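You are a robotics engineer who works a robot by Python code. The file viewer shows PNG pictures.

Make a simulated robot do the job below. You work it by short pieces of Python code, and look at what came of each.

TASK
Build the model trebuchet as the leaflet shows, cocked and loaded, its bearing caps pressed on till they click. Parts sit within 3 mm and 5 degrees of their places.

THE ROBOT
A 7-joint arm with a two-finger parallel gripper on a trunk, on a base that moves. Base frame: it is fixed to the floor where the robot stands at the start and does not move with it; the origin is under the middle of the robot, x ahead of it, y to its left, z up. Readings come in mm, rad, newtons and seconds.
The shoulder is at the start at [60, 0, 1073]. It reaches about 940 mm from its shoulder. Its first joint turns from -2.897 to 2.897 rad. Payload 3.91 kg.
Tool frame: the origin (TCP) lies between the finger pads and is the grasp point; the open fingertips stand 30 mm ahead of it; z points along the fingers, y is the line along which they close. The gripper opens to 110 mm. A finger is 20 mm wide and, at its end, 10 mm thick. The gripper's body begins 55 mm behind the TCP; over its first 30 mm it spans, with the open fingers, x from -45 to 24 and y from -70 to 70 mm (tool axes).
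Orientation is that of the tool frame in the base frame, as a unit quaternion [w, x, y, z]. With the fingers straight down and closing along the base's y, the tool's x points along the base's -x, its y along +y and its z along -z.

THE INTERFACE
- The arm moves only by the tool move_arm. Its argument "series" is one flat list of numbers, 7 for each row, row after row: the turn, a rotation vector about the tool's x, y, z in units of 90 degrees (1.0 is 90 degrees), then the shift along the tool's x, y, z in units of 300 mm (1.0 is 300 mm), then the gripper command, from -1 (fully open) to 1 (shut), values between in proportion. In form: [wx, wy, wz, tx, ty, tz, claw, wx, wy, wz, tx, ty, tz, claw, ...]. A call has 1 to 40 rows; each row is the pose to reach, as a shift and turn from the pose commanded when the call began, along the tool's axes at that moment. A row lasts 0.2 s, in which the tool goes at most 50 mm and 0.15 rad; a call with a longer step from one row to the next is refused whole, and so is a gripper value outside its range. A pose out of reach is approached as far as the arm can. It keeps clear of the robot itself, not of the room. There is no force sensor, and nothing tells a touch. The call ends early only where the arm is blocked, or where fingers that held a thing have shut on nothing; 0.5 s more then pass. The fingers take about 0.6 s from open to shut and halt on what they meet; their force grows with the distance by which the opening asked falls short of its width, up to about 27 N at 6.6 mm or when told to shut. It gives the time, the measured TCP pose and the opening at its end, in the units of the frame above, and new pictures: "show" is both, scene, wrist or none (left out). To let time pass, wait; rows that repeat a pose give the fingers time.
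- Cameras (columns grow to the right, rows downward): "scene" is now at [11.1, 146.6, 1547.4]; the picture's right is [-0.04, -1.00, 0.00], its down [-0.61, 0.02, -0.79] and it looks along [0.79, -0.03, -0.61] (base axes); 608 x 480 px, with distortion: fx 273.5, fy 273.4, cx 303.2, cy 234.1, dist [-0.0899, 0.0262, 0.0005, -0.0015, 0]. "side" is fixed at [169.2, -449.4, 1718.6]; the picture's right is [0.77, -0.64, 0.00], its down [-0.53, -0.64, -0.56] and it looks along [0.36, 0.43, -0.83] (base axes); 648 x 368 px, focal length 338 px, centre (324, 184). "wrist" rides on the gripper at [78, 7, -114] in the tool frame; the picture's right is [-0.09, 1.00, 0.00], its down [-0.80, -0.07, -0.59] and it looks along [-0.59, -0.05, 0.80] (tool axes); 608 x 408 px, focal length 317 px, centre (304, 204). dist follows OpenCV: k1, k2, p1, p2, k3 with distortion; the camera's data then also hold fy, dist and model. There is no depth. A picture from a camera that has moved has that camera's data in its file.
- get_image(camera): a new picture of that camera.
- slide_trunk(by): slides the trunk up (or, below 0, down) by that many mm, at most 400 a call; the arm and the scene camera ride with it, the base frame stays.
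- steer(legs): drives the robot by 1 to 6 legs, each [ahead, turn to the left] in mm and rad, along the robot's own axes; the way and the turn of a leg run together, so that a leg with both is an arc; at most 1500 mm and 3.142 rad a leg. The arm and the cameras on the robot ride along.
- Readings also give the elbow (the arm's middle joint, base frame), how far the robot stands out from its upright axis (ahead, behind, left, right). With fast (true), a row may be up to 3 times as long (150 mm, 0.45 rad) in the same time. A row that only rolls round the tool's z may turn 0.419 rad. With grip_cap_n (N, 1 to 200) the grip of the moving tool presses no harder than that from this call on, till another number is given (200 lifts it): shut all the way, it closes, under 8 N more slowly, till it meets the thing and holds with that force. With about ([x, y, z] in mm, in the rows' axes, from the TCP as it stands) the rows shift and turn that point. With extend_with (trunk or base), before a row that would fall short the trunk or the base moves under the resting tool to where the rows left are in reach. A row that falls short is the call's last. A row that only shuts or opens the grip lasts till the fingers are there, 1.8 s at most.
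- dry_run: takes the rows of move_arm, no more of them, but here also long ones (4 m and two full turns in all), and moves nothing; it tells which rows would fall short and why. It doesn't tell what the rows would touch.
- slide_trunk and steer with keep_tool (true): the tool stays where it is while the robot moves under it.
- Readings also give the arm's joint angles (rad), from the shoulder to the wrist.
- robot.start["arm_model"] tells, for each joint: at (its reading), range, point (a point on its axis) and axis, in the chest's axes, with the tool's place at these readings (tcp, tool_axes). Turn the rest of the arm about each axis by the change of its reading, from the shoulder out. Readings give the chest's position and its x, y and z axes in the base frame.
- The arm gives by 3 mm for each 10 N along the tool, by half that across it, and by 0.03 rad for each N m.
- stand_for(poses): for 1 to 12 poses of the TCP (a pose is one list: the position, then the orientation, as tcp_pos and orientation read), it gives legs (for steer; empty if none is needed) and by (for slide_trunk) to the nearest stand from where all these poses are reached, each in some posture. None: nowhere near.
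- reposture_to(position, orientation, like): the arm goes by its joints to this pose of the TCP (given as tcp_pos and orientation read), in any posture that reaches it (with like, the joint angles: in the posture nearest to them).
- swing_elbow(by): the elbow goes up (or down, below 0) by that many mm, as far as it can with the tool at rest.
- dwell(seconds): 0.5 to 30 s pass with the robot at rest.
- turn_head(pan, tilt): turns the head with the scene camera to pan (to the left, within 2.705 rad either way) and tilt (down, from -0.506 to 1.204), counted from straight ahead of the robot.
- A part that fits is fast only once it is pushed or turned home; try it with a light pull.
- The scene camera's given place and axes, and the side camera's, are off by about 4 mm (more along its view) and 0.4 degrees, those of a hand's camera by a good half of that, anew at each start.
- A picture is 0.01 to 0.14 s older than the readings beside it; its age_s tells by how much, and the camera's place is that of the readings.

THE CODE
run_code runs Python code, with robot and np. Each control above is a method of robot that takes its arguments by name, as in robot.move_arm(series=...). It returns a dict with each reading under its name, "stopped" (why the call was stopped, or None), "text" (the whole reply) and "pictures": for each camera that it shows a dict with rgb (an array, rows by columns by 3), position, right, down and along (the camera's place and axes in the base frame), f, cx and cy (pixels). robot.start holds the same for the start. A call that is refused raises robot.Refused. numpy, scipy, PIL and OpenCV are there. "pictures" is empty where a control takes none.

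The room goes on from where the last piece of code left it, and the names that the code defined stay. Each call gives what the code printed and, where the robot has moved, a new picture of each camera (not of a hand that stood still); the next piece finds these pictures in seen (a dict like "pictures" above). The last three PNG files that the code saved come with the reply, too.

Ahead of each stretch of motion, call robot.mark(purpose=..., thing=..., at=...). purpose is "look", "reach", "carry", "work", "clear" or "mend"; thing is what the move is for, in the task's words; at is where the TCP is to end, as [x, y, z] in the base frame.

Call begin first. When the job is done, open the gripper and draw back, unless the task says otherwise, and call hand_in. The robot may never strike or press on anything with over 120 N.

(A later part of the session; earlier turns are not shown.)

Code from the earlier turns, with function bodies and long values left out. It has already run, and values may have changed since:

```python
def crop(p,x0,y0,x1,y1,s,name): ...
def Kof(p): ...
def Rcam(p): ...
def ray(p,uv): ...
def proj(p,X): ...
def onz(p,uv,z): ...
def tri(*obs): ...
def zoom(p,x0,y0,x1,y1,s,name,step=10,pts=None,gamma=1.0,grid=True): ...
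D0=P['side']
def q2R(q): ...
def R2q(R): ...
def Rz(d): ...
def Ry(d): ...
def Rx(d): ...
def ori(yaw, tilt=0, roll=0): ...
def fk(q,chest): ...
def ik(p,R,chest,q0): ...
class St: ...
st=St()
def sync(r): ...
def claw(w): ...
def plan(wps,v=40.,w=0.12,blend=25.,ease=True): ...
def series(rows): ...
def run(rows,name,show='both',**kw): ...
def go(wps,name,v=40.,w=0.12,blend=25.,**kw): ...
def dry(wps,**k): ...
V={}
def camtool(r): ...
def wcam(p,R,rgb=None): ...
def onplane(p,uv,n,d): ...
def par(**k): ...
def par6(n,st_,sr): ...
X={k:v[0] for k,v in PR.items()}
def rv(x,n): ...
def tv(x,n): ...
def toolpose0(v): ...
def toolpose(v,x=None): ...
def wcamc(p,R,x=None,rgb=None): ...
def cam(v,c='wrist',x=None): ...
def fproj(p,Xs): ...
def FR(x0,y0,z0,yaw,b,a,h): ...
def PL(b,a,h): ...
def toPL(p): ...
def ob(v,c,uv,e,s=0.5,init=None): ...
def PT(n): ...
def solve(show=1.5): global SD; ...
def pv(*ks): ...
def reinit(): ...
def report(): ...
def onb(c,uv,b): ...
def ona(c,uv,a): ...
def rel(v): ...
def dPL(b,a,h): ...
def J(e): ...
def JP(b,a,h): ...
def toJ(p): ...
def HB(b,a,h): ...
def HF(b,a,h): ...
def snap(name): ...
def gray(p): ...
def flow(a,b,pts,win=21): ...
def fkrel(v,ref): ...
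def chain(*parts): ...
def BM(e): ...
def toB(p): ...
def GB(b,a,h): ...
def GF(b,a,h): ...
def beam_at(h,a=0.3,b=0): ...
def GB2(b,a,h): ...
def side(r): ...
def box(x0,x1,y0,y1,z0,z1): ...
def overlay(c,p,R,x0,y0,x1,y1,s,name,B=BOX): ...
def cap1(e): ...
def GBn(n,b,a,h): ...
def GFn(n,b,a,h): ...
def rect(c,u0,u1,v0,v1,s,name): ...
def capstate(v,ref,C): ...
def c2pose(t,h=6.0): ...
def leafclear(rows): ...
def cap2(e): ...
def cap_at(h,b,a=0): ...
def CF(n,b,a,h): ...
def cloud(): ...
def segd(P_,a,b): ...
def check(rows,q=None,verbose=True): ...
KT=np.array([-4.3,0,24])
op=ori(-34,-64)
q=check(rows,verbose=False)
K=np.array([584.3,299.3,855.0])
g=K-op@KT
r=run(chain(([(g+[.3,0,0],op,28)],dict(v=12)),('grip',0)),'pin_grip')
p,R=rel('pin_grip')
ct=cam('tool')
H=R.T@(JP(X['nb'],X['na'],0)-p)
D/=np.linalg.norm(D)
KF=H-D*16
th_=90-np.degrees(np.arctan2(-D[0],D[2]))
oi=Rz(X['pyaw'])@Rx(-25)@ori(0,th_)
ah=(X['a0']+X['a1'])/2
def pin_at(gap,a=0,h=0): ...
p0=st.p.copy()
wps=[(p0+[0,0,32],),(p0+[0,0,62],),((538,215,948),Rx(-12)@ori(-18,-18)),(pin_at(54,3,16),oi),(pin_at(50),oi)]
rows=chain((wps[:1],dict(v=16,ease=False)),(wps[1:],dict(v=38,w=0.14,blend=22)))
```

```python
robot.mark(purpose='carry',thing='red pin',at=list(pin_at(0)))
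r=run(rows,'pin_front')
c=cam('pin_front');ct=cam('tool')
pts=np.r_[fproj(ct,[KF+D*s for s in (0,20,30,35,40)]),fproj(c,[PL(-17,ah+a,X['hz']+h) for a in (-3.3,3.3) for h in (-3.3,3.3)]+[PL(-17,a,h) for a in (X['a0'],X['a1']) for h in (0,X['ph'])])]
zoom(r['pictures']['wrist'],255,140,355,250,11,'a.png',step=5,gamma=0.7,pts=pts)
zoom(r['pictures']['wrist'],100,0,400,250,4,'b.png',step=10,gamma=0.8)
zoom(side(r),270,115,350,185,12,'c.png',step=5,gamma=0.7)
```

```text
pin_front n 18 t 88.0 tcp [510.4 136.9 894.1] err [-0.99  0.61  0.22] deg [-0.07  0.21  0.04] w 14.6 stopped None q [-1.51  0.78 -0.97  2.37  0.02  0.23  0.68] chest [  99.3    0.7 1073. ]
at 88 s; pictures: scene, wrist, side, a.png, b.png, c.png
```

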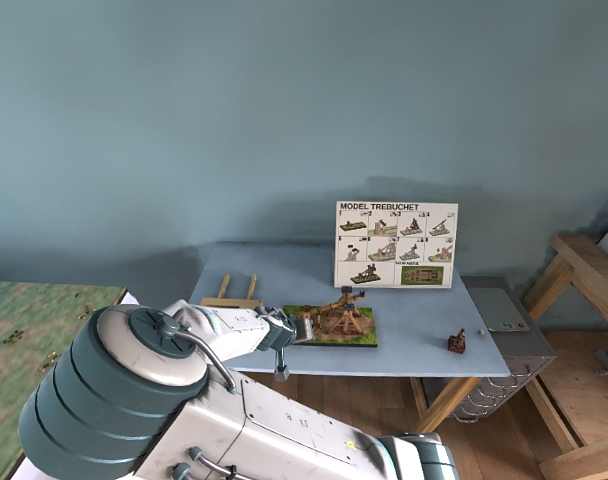

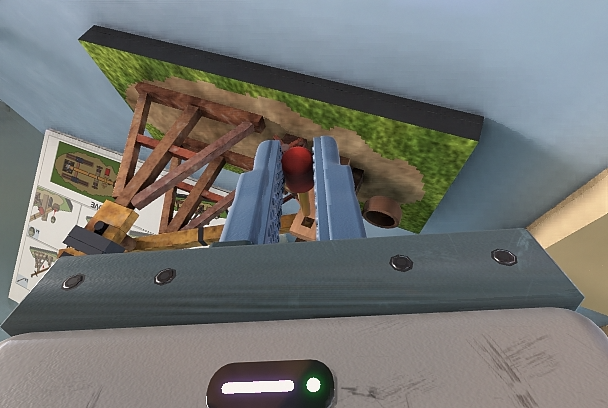

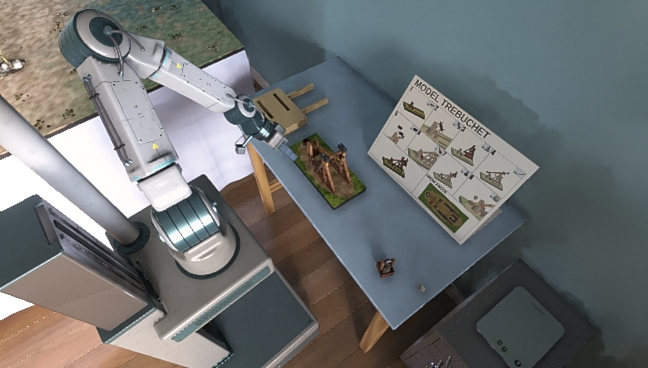

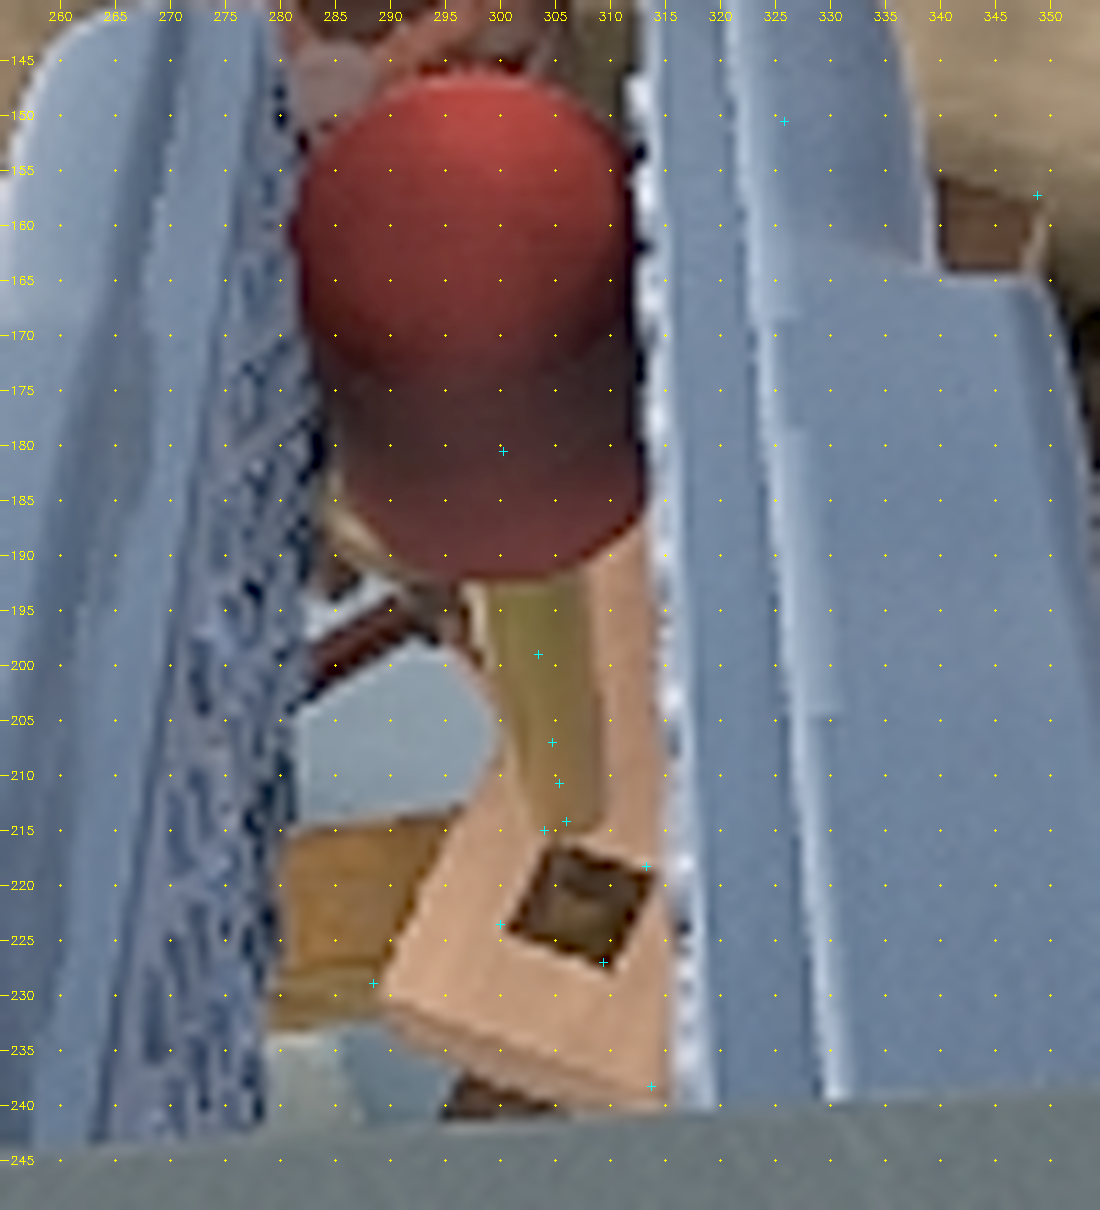

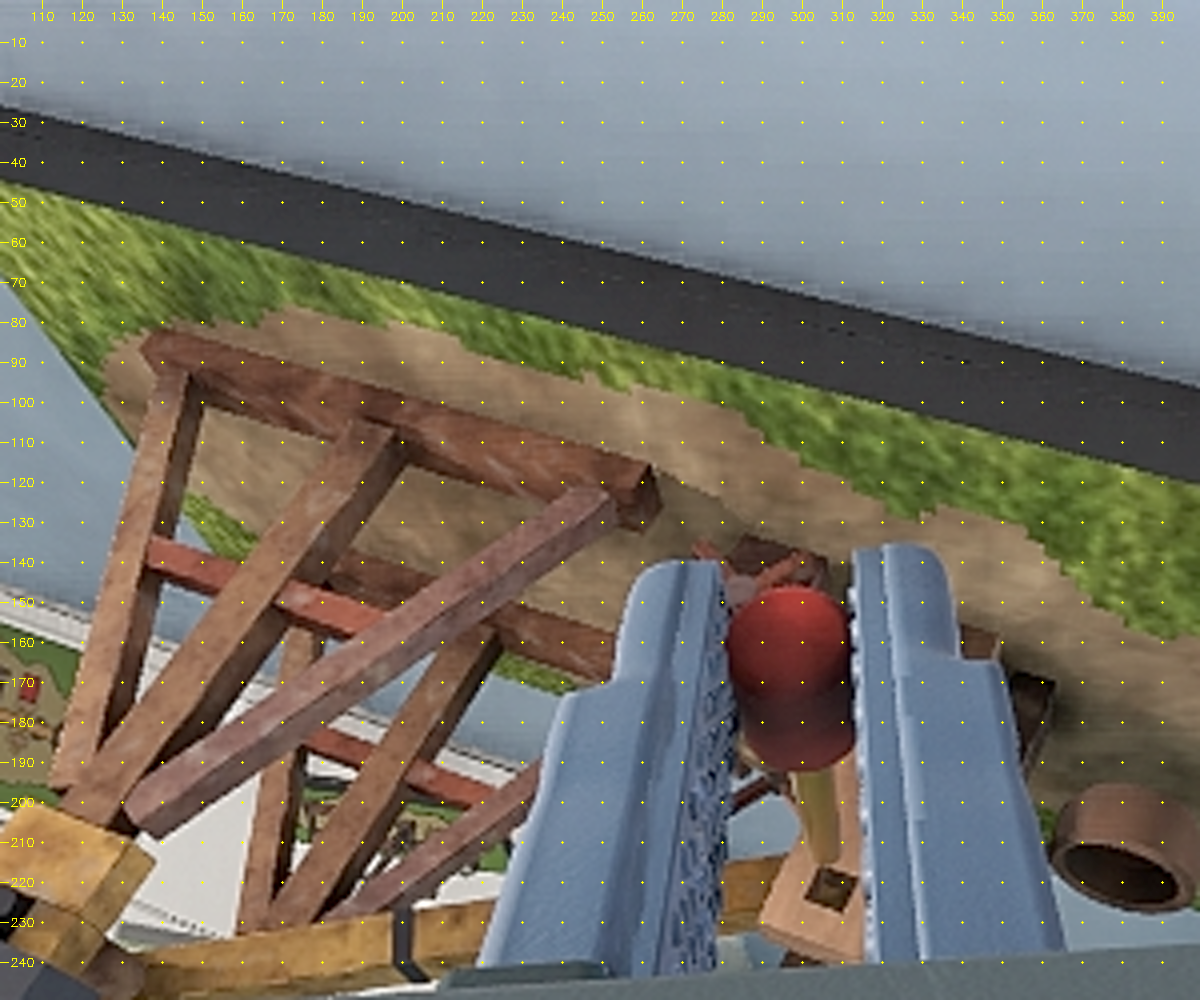

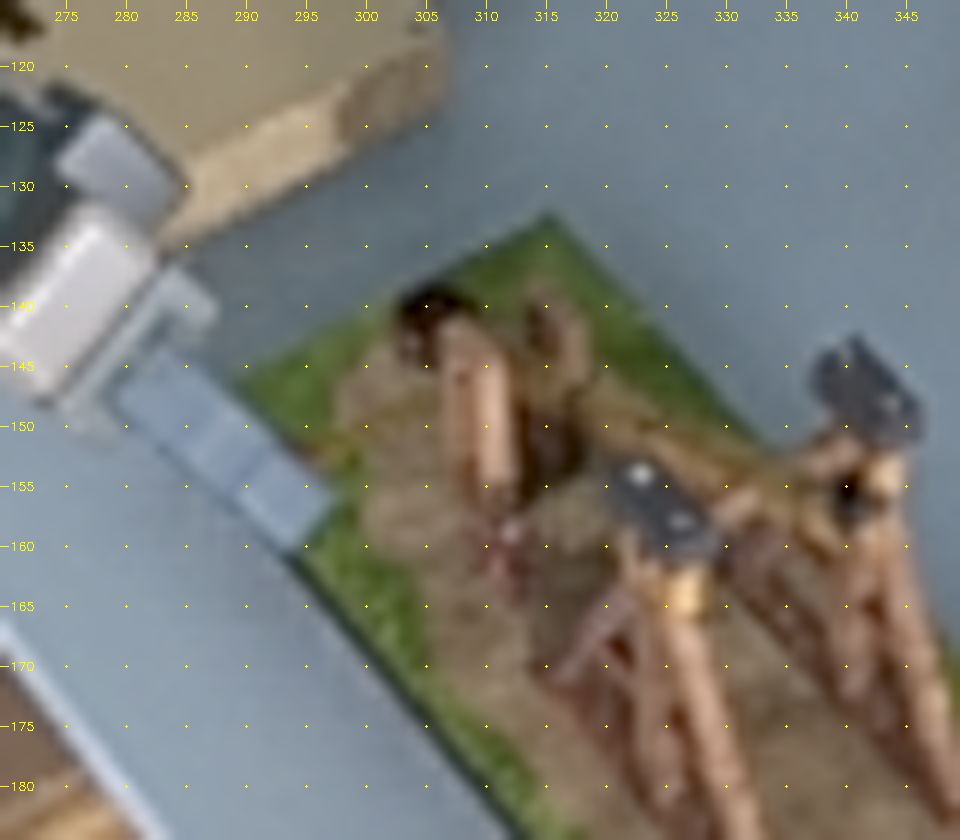

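```python
AH='(a0+a1)/2'
zoom(r['pictures']['wrist'],60,10,130,60,10,'a.png',step=5,gamma=0.8)
zoom(r['pictures']['wrist'],350,100,500,240,7,'b.png',step=10,gamma=0.8)
for uv,e in [((304.7,215.6),f'[-pb1,{AH}-hw,hz-hw]'),((314.2,219),f'[-pb1,{AH}+hw,hz-hw]'),((310,227.9),f'[-pb1,{AH}+hw,hz+hw]'),((300.4,224.3),f'[-pb1,{AH}-hw,hz+hw]'),((289,229.8),'[-pb1,a0,ph]'),((349.5,158),'[-pb1,a1,0]'),((262,115.3),'[-sb1,sl,0]')]: ob('pin_front','wrist',uv,e)
print(fproj(cam('pin_front'),[PL(-X['pw'],a,h) for a in (X['aR'],X['aL']) for h in (0,-X['th'])]))
```

```text
[[ 77.33  38.8 ]
 [ 94.12  23.34]
 [475.51 139.84]
 [481.57 113.88]]
at 88 s; pictures: a.png, b.png
```

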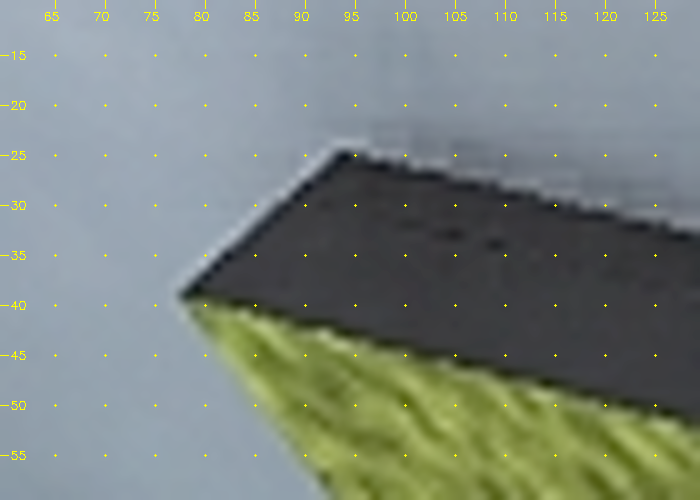

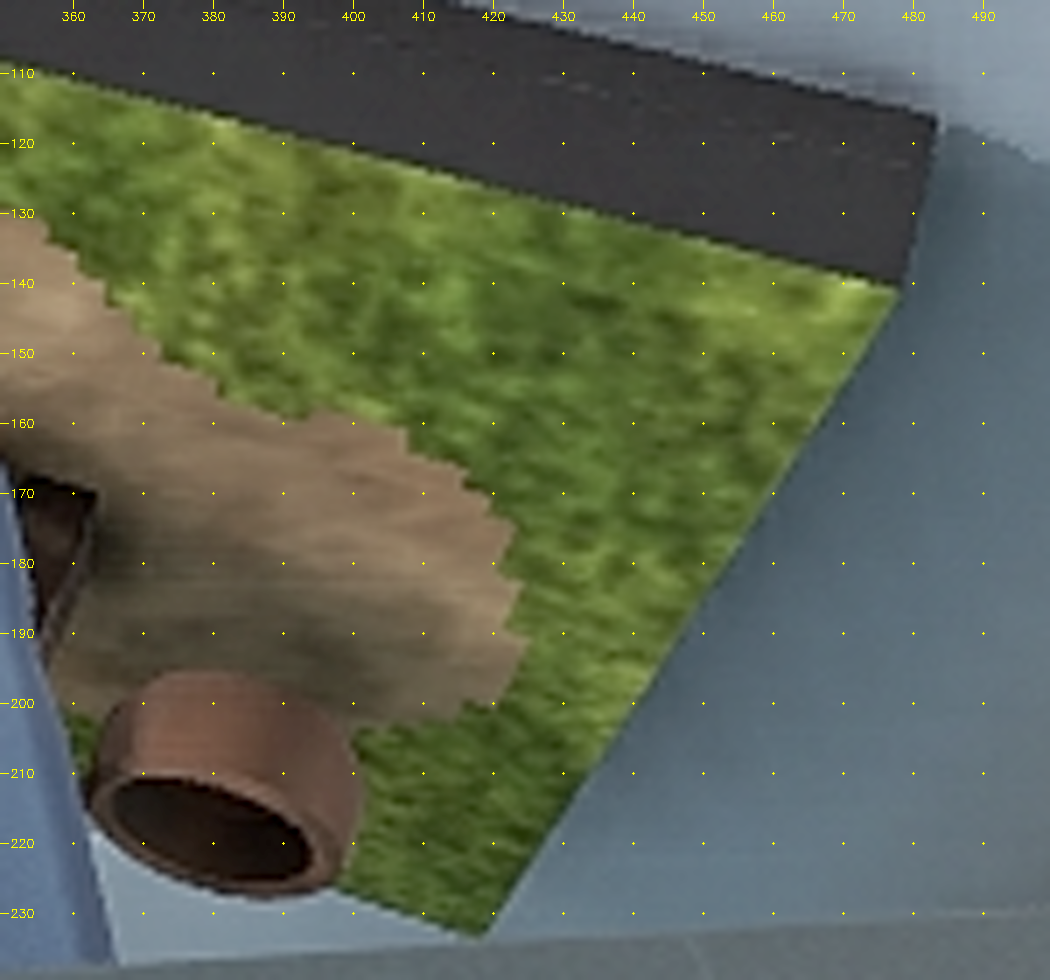

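```python
for uv,e in [((77.5,39),'[-pw,aR,0]'),((93.7,24.1),'[-pw,aR,-th]'),((478,141),'[-pw,aL,0]'),((483.7,116.3),'[-pw,aL,-th]'),((418.5,233.7),'[pw,aL,0]'),((363.5,170),'[-kw,ka1,0]')]: ob('pin_front','wrist',uv,e)
solve(2.5);pv('px py pz pyaw hz hw a0 a1 pb1 aL aR th');ah=(X['a0']+X['a1'])/2
p,R=toolpose('pin_grip');H=R.T@(JP(X['nb'],X['na'],0)-p);KF=H-D*16;KF[1]=0
p,R=rel('pin_front')
for s in (0,37,50,84): print(s,toPL(p+R@(KF+D*s))-[0,ah,X['hz']])
c=cam('pin_front');print('cup rim centre',onb(c,(379.5,218.2),0), 'beam top',onb(c,(284,232.7),5),'beam bottom',onb(c,(287,214),-5))
ct=cam('tool');print('tip',onplane(ct,(306.3,215.5),[0,1,0],0),(onplane(ct,(306.3,215.5),[0,1,0],0)-KF)@D)
print(fproj(cam('pin_front','side'),[p+R@(KF+D*s) for s in (0,20,30,37,45)]))
```

```text
res winch_pre wrist FR(c2x,c2y,pz-th+chh,c2yaw,cl,-cw_,0) [ 0.7  -1.33]
res jig1 wrist FR(bx,by,bz,byaw,-bw,bd2+bdw,-bh) [ 0.31 -1.8 ]
res fB_pre wrist FR(jx,jy,jz,jyaw,-(js0+js1)/2+fFb+(ht),fFa+(hl),hlow) [-0.19  1.46]
res c1_over wrist FR(px,py,pz,pyaw,(sb0+sb1)/2+gBb3+(-ht2),gBa3+(hl2),gtop-ftop+ftop) [ 1.11 -0.61]
cost 158.06334980713706 nobs 1024
px=591.41±0.21; py=9.56±0.23; pz=819.99±0.49; pyaw=-4.53±0.07; hz=56.87±0.18; hw=3.34±0.08; a0=103.54±0.22; a1=121.20±0.27; pb1=17.03±0.09; aL=189.88±0.36; aR=-94.98±0.34; th=18.64±0.29
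pin_front true [510.62 136.29 893.74] minus cmd [-0.77 -0.   -0.14] rot [-0.12  0.26  0.07] plate [-90.55 119.95  73.75]
0 [-67.87  -0.27  -0.  ]
37 [-30.87  -0.22  -0.17]
50 [-17.87  -0.21  -0.22]
84 [16.13 -0.17 -0.37]
cup rim centre [ -0.   154.49  29.45] beam top [ 5.   94.89 62.24] beam bottom [-5.   93.87 51.84]
tip [-51.07   0.    46.45] 43.53548162452431
[[294.75 153.07]
 [300.01 150.27]
 [302.62 148.88]
 [304.43 147.91]
 [306.5  146.81]]
at 88 s; pictures: none, as the robot has not moved
```

```python
p0=st.p.copy()
robot.mark(purpose='work',thing='red pin',at=list(p0+dPL(50.5,0,0)))
r=go([(p0+dPL(12.5,.2,.25),)],'pin_mouth',v=4.5)
p,R=fkrel('pin_mouth','pin_front')
for s in (0,37): print(s,toPL(p+R@(KF+D*s))-[0,ah,X['hz']])
c=wcamc(p,R)
pts=np.r_[fproj(ct,[KF+D*s for s in (37,)]),fproj(c,[PL(-17,ah+a,X['hz']+h) for a in (-3.3,3.3) for h in (-3.3,3.3)]+[PL(-17,a,h) for a in (X['a0'],X['a1']) for h in (0,X['ph'])])]
zoom(r['pictures']['wrist'],275,175,335,245,16,'a.png',step=5,gamma=0.8,pts=pts)
```

```text
pin_mouth n 5 t 89.1 tcp [522.3 135.7 894.8] err [-1.57  0.2   0.67] deg [-0.05  0.29 -0.1 ] w 14.6 stopped None q [-1.48  0.78 -0.96  2.33  0.01  0.24  0.67] chest [  99.6    0.7 1073. ]
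0 [-55.5    0.39   0.43]
37 [-18.5    0.39   0.26]
at 89 s; pictures: scene, wrist, side, a.png
```

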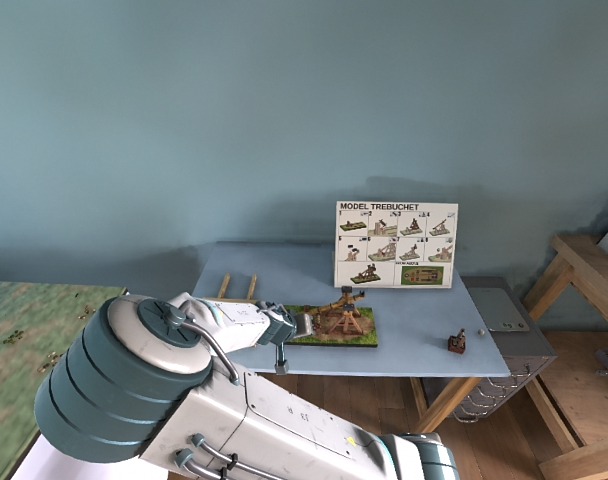

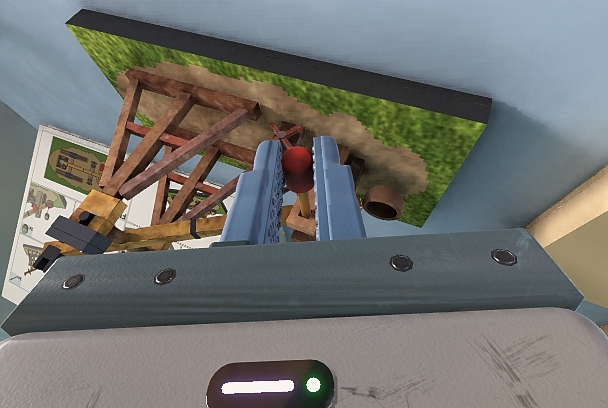

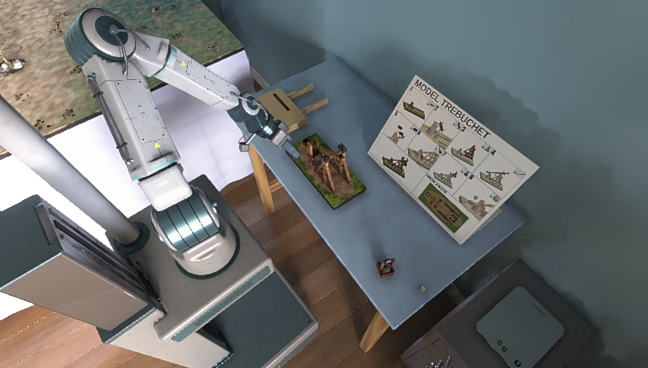

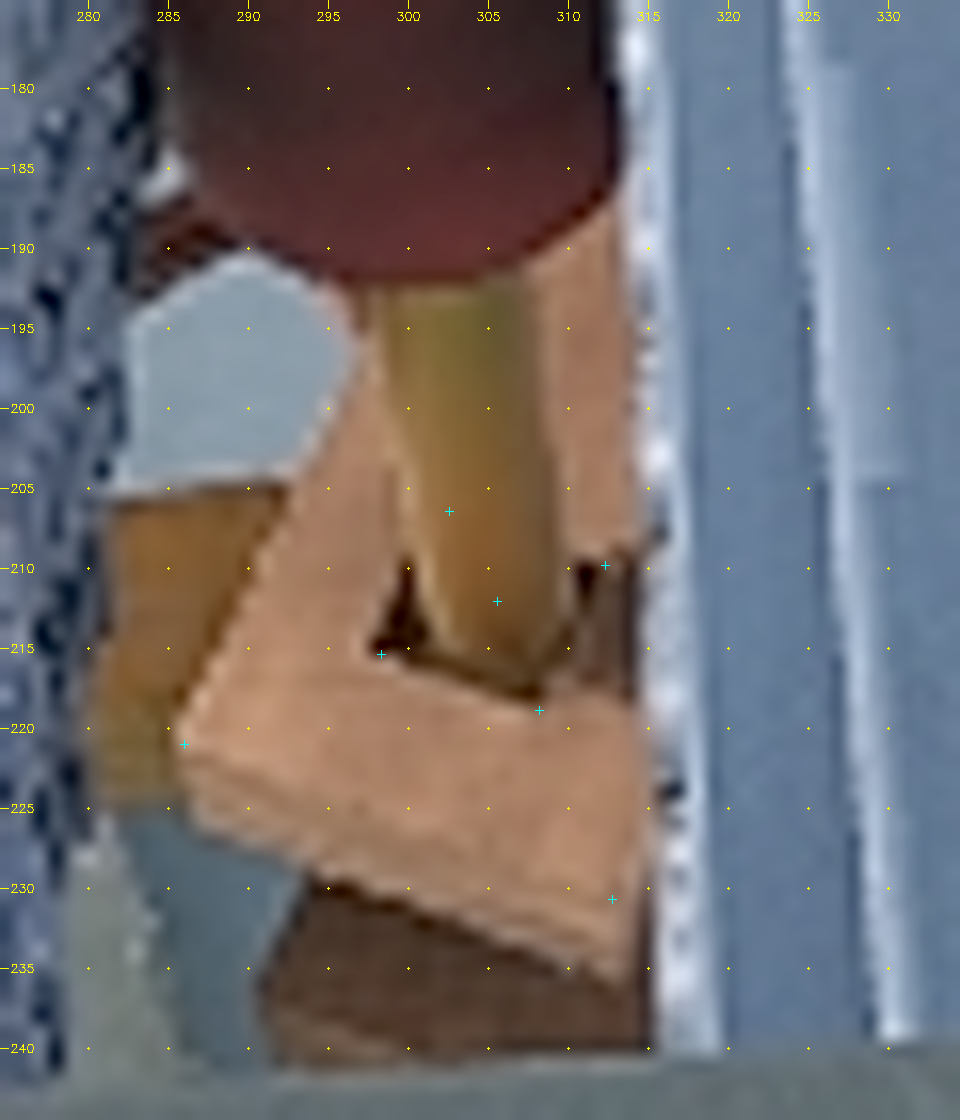

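```python
p0=st.p.copy()
robot.mark(purpose='work',thing='red pin',at=list(p0+dPL(38.3,-.5,-.2)))
r=go([(p0+dPL(1.5,-.5,-.2),),(p0+dPL(24,-.5,-.2),)],'pin_mid',v=4,blend=0)
p,R=fkrel('pin_mid','pin_front')
for s in (0,37): print(s,toPL(p+R@(KF+D*s))-[0,ah,X['hz']])
c=wcamc(p,R)
pts=np.r_[fproj(c,[PL(-17,ah+a,X['hz']+h) for a in (-3.3,3.3) for h in (-3.3,3.3)]+[PL(-17,a,h) for a in (X['a0'],X['a1']) for h in (0,X['ph'])])]
zoom(r['pictures']['wrist'],260,140,350,245,11,'a.png',step=5,gamma=0.7,pts=pts)
zoom(side(r),270,115,350,185,12,'c.png',step=5,gamma=0.7)
```

```text
pin_mid n 8 t 91.0 tcp [547.6 132.5 893.1] err [-0.15 -0.61 -0.83] deg [-0.05  0.19 -0.07] w 14.6 stopped None q [-1.41  0.79 -0.94  2.28  0.    0.25  0.64] chest [  99.5    0.7 1073. ]
0 [-32.32  -0.41  -0.26]
37 [ 4.68 -0.4  -0.46]
at 91 s; pictures: scene, wrist, side, a.png, c.png
```

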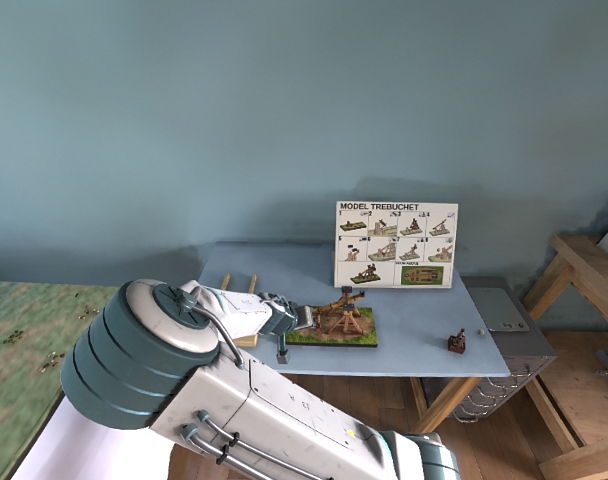

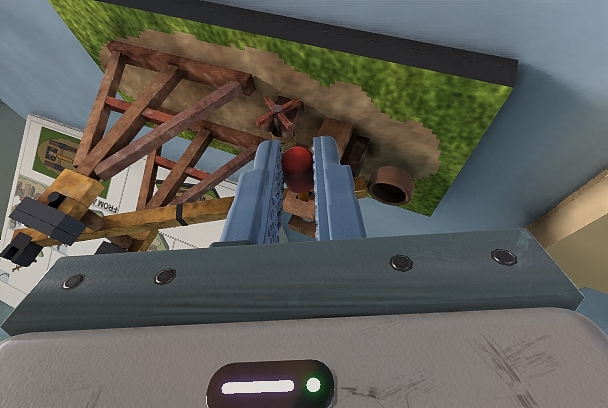

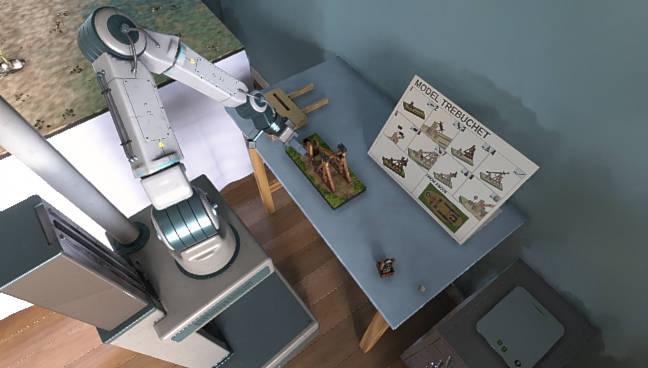

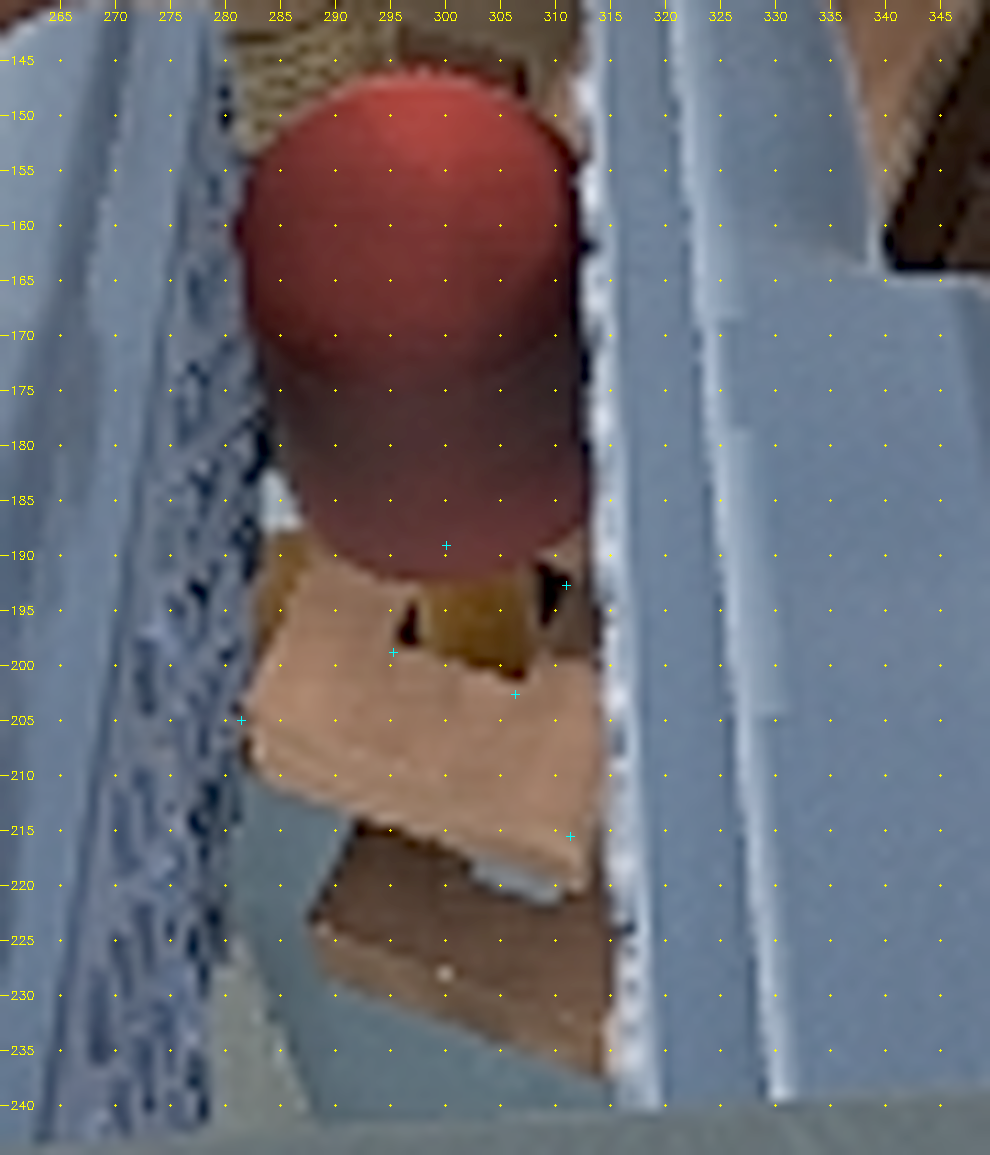

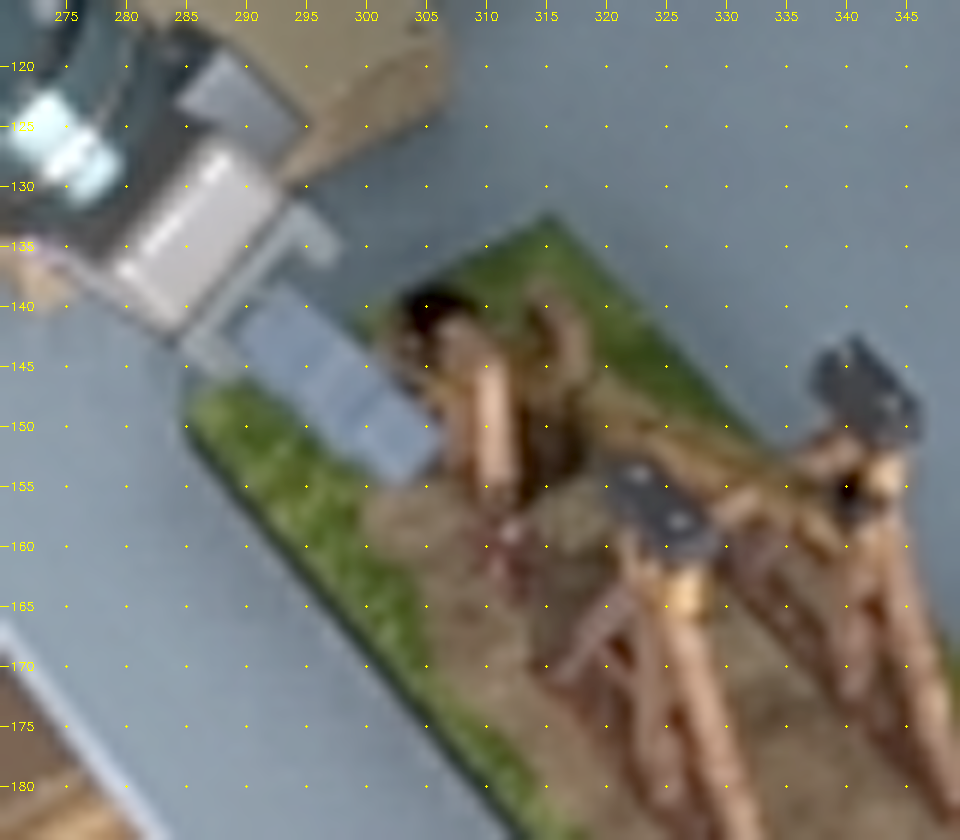

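```python
p0=st.p.copy()
r=go([(p0+dPL(14.6,.15,0),)],'pin_in',v=3.5,blend=0)
p,R=fkrel('pin_in','pin_front');p2,R2=toolpose0('pin_in')
print(toPL(p+R@KF)-[0,ah,X['hz']],toPL(p2+R2@KF)-[0,ah,X['hz']])
c=wcamc(p,R)
pts=np.r_[fproj(c,[PL(b,a,X['ph']) for a in (X['a0'],X['a1']) for b in (-17,-9,9,17)])]
zoom(r['pictures']['wrist'],260,140,350,245,11,'a.png',step=5,gamma=0.7,pts=pts)
zoom(r['pictures']['wrist'],300,30,560,240,4,'b.png',step=10,gamma=0.7,pts=fproj(c,[PL(-X['pw'],X['aL'],0),PL(-X['pw'],X['aL'],-X['th']),PL(X['pw'],X['aL'],0),PL(-17,X['a0'],0),PL(-17,X['a1'],0)]))
zoom(side(r),270,115,350,185,12,'c.png',step=5,gamma=0.7)
print(flow(D0,r['pictures']['side'],[(333,207),(365,187),(315,133)],11))
```

```text
pin_in n 6 t 92.4 tcp [561.1 131.8 893.2] err [-1.22 -0.3  -0.73] deg [0.01 0.46 0.12] w 14.6 stopped None q [-1.36  0.8  -0.93  2.25 -0.    0.25  0.62] chest [  99.5    0.8 1073. ]
[-17.31  -0.77   0.13] [-16.94  -0.56  -0.34]
[[-0.02  0.05]
 [ 0.19 -0.24]
 [ 2.16 -1.08]]
at 92 s; pictures: scene, wrist, side, a.png, b.png, c.png
```

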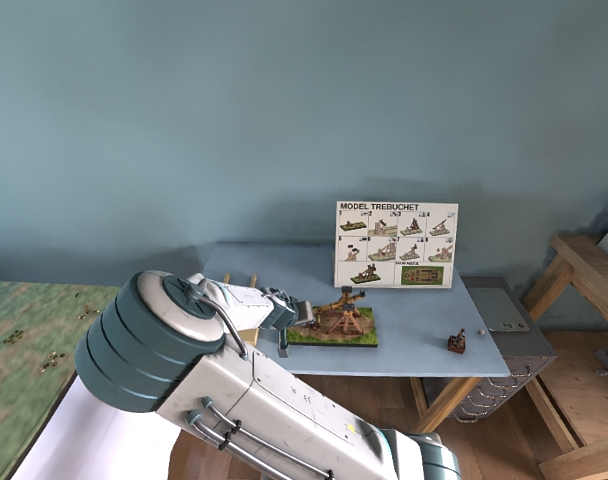

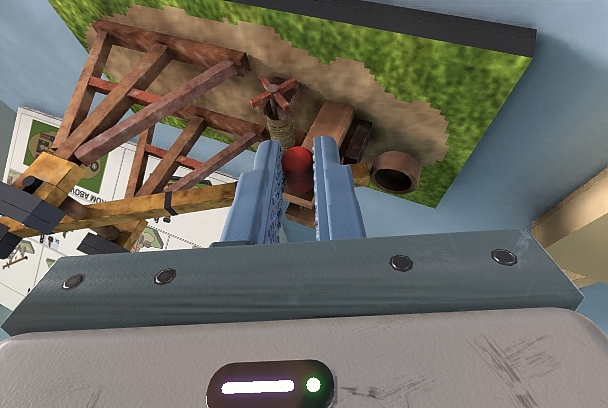

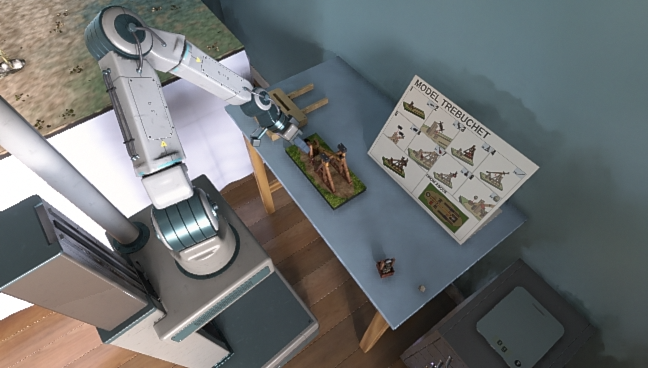

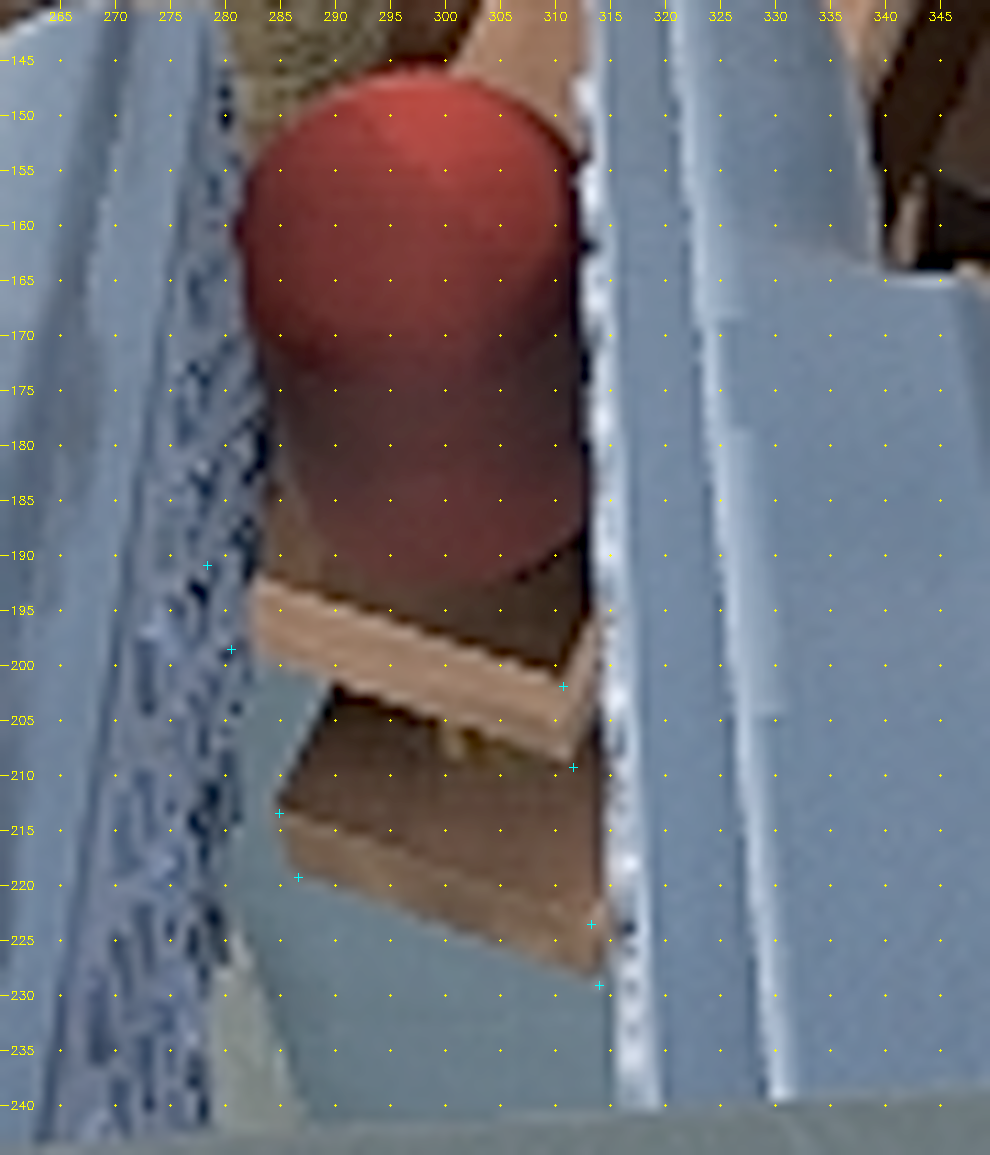

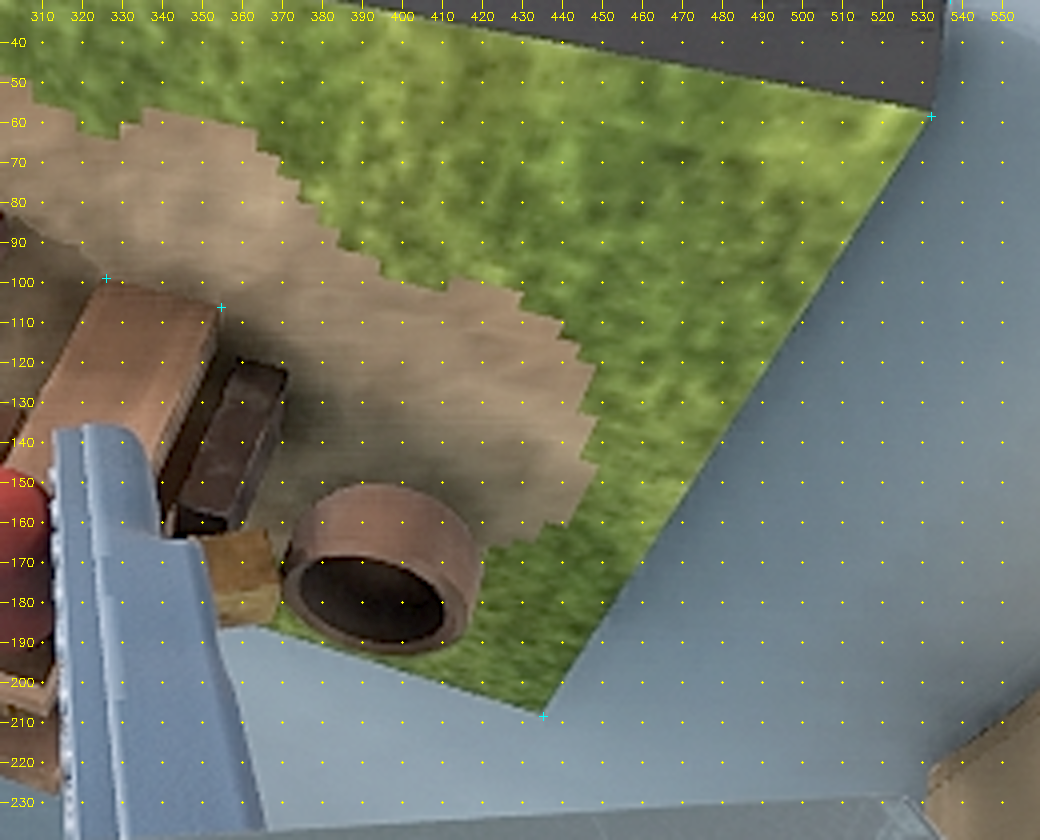

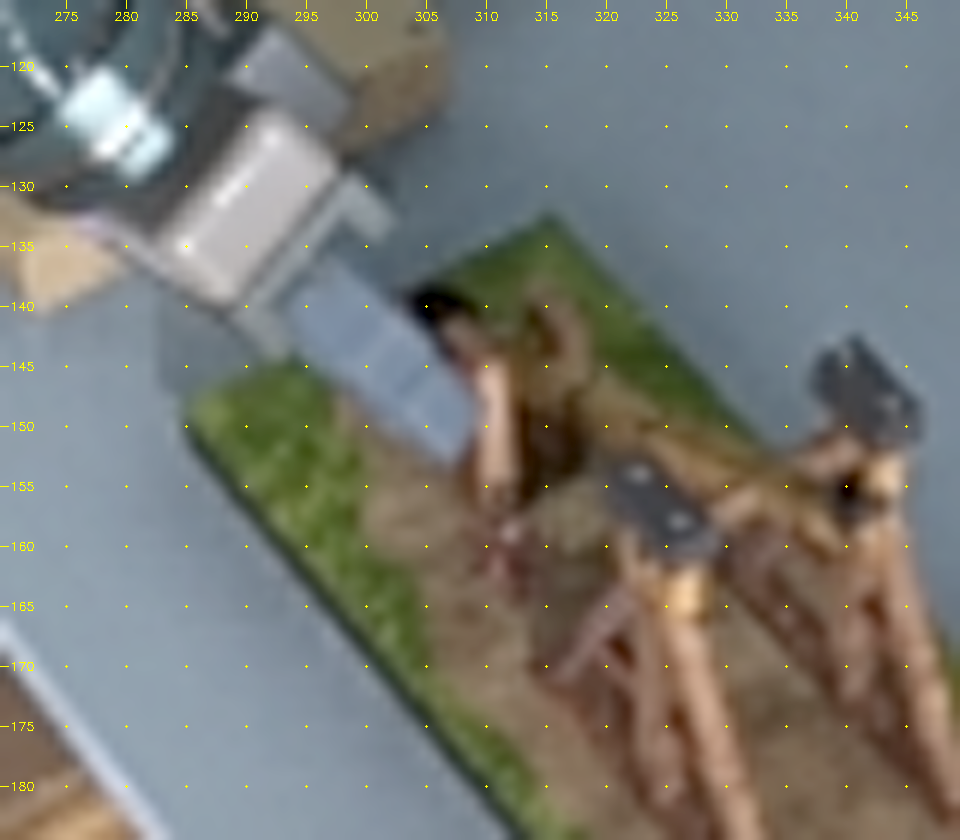

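```python
cwc=(PT('cw1')+PT('cw2')+PT('cw3')+PT('cw4'))/4;print([PT(f'cw{i}') for i in (1,2,3,4)],cwc)
print('bar',tri((cam('steer'),(224.7,186.5)),(cam('start','side'),(387.7,260.7)),(cam('start','scene'),(446.5,303))))
robot.mark(purpose='clear',thing='red pin',at=list(st.p+dPL(-35,0,35)))
r=run([(st.p,st.R,27)],'pin_rel',show='wrist')
zoom(r['pictures']['wrist'],250,130,360,245,8,'a.png',step=5,gamma=0.7)
zoom(V['pin_mid']['pictures']['wrist'],0,170,110,290,9,'b.png',step=5,gamma=0.6)
zoom(V['pin_mouth']['pictures']['wrist'],10,190,120,290,9,'c.png',step=5,gamma=0.6)
p0=st.p.copy();R0=st.R.copy()
wps=[(p0+dPL(-30,4,26),None,30),((500,70,985),ori(12,6),44),((497,-130,1000),ori(45,0),56),((cwc[0],cwc[1],975),ori(67),60),((cwc[0],cwc[1],940),ori(67),60)]
rows=plan(wps,v=42,w=0.14,blend=30);check(rows);print(robot.dry_run(series=series(rows))['text'])
```

```text
[array([ 480.64, -324.33,  802.34]), array([ 496.46, -288.22,  801.73]), array([ 513.78, -338.05,  828.28]), array([ 527.79, -301.4 ,  829.04])] [ 504.67 -313.    815.35]
bar (array([ 505.6 , -312.6 ,  873.68]), [1.61, 1.63, 3.2])
pin_rel n 1 t 93.0 tcp [561.4 131.5 893. ] err [-0.92 -0.6  -0.93] deg [ 0.04  0.05 -0.02] w 26.7 stopped None q [-1.36  0.8  -0.93  2.25 -0.    0.25  0.62] chest [  99.7    0.6 1073. ]
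[550. 135. 905.] [-1.42  0.78 -0.96  2.27 -0.01  0.27  0.63] 0.0 elbow [ 233.  274. 1329.] {'body': 82, 'grey': 106, 'cam': 154, 'wrist': 169, 'fing': 12, 'fore': 180, 'upper': 336} low 862 leaf 198
[536. 134. 919.] [-1.46  0.71 -0.99  2.31 -0.02  0.28  0.62] 0.0 elbow [ 221.  258. 1348.] {'body': 89, 'grey': 116, 'cam': 172, 'wrist': 180, 'fing': 26, 'fore': 198, 'upper': 336} low 876 leaf 218
[523. 119. 938.] [-1.37  0.51 -0.96  2.36 -0.06  0.3   0.49] 0.0 elbow [ 231.  196. 1393.] {'body': 85, 'grey': 114, 'cam': 173, 'wrist': 179, 'fing': 46, 'fore': 195, 'upper': 336} low 898 leaf 242
[516. 103. 954.] [-1.22  0.35 -0.87  2.39 -0.04  0.34  0.32] 0.0 elbow [ 240.  134. 1422.] {'body': 84, 'grey': 113, 'cam': 169, 'wrist': 179, 'fing': 47, 'fore': 192, 'upper': 336} low 916 leaf 258
[508.  85. 970.] [-1.04  0.23 -0.78  2.39  0.06  0.43  0.06] 0.0 elbow [ 240.   84. 1437.] {'body': 88, 'grey': 117, 'cam': 171, 'wrist': 179, 'fing': 38, 'fore': 193, 'upper': 336} low 935 leaf 270
[501.  62. 983.] [-0.87  0.17 -0.74  2.37  0.23  0.54 -0.25] 0.0 elbow [ 238.   54. 1443.] {'body': 81, 'grey': 108, 'cam': 175, 'wrist': 170, 'fing': 34, 'fore': 195, 'upper': 336} low 951 leaf 279
[499.  30. 988.] [-0.78  0.15 -0.75  2.37  0.22  0.59 -0.46] 0.0 elbow [ 238.   42. 1445.] {'body': 78, 'grey': 106, 'cam': 176, 'wrist': 170, 'fing': 32, 'fore': 191, 'upper': 336} low 957 leaf 279
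[499. -11. 991.] [-0.67  0.15 -0.76  2.36  0.22  0.63 -0.7 ] 0.0 elbow [ 242.   33. 1445.] {'body': 79, 'grey': 108, 'cam': 181, 'wrist': 170, 'fing': 42, 'fore': 188, 'upper': 336} low 960 leaf 276
[498. -52. 994.] [-0.56  0.17 -0.78  2.33  0.23  0.67 -0.95] 0.0 elbow [ 250.   26. 1443.] {'body': 86, 'grey': 114, 'cam': 190, 'wrist': 174, 'fing': 63, 'fore': 189, 'upper': 336} low 963 leaf 274
[498. -93. 997.] [-0.44  0.2  -0.78  2.29  0.23  0.71 -1.18] 0.0 elbow [ 262.   19. 1441.] {'body': 99, 'grey': 124, 'cam': 206, 'wrist': 180, 'fing': 91, 'fore': 197, 'upper': 336} low 966 leaf 273
[ 497. -135.  998.] [-0.32  0.24 -0.77  2.24  0.24  0.74 -1.42] 0.0 elbow [ 278.   11. 1436.] {'body': 117, 'grey': 139, 'cam': 228, 'wrist': 187, 'fing': 122, 'fore': 209, 'upper': 336} low 968 leaf 269
[ 499. -176.  994.] [-0.18  0.29 -0.74  2.19  0.29  0.75 -1.64] 0.0 elbow [ 298.   -1. 1429.] {'body': 139, 'grey': 157, 'cam': 252, 'wrist': 197, 'fing': 152, 'fore': 222, 'upper': 335} low 963 leaf 263
[ 501. -217.  988.] [-0.04  0.35 -0.71  2.13  0.33  0.77 -1.84] 0.0 elbow [ 319.  -18. 1420.] {'body': 166, 'grey': 180, 'cam': 280, 'wrist': 213, 'fing': 186, 'fore': 240, 'upper': 333} low 958 leaf 256
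[ 502. -258.  983.] [ 0.09  0.41 -0.67  2.05  0.36  0.79 -2.02] 0.0 elbow [ 337.  -39. 1409.] {'body': 198, 'grey': 210, 'cam': 312, 'wrist': 234, 'fing': 223, 'fore': 262, 'upper': 329} low 952 leaf 248
[ 504. -300.  975.] [ 0.22  0.48 -0.62  1.96  0.38  0.81 -2.19] 0.0 elbow [ 354.  -65. 1395.] {'body': 234, 'grey': 243, 'cam': 348, 'wrist': 260, 'fing': 263, 'fore': 288, 'upper': 325} low 945 leaf 241
[ 505. -313.  957.] [ 0.27  0.53 -0.59  1.94  0.41  0.79 -2.26] 0.0 elbow [ 366.  -79. 1384.] {'body': 243, 'grey': 250, 'cam': 355, 'wrist': 261, 'fing': 275, 'fore': 287, 'upper': 320} low 926 leaf 230
[ 505. -313.  940.] [ 0.29  0.56 -0.57  1.95  0.44  0.75 -2.28] 0.0 elbow [ 374.  -84. 1378.] {'body': 242, 'grey': 246, 'cam': 352, 'wrist': 253, 'fing': 275, 'fore': 278, 'upper': 317} low 910 leaf 222
every row is in reach
at 93 s; pictures: scene, wrist, side, a.png, b.png, c.png
```

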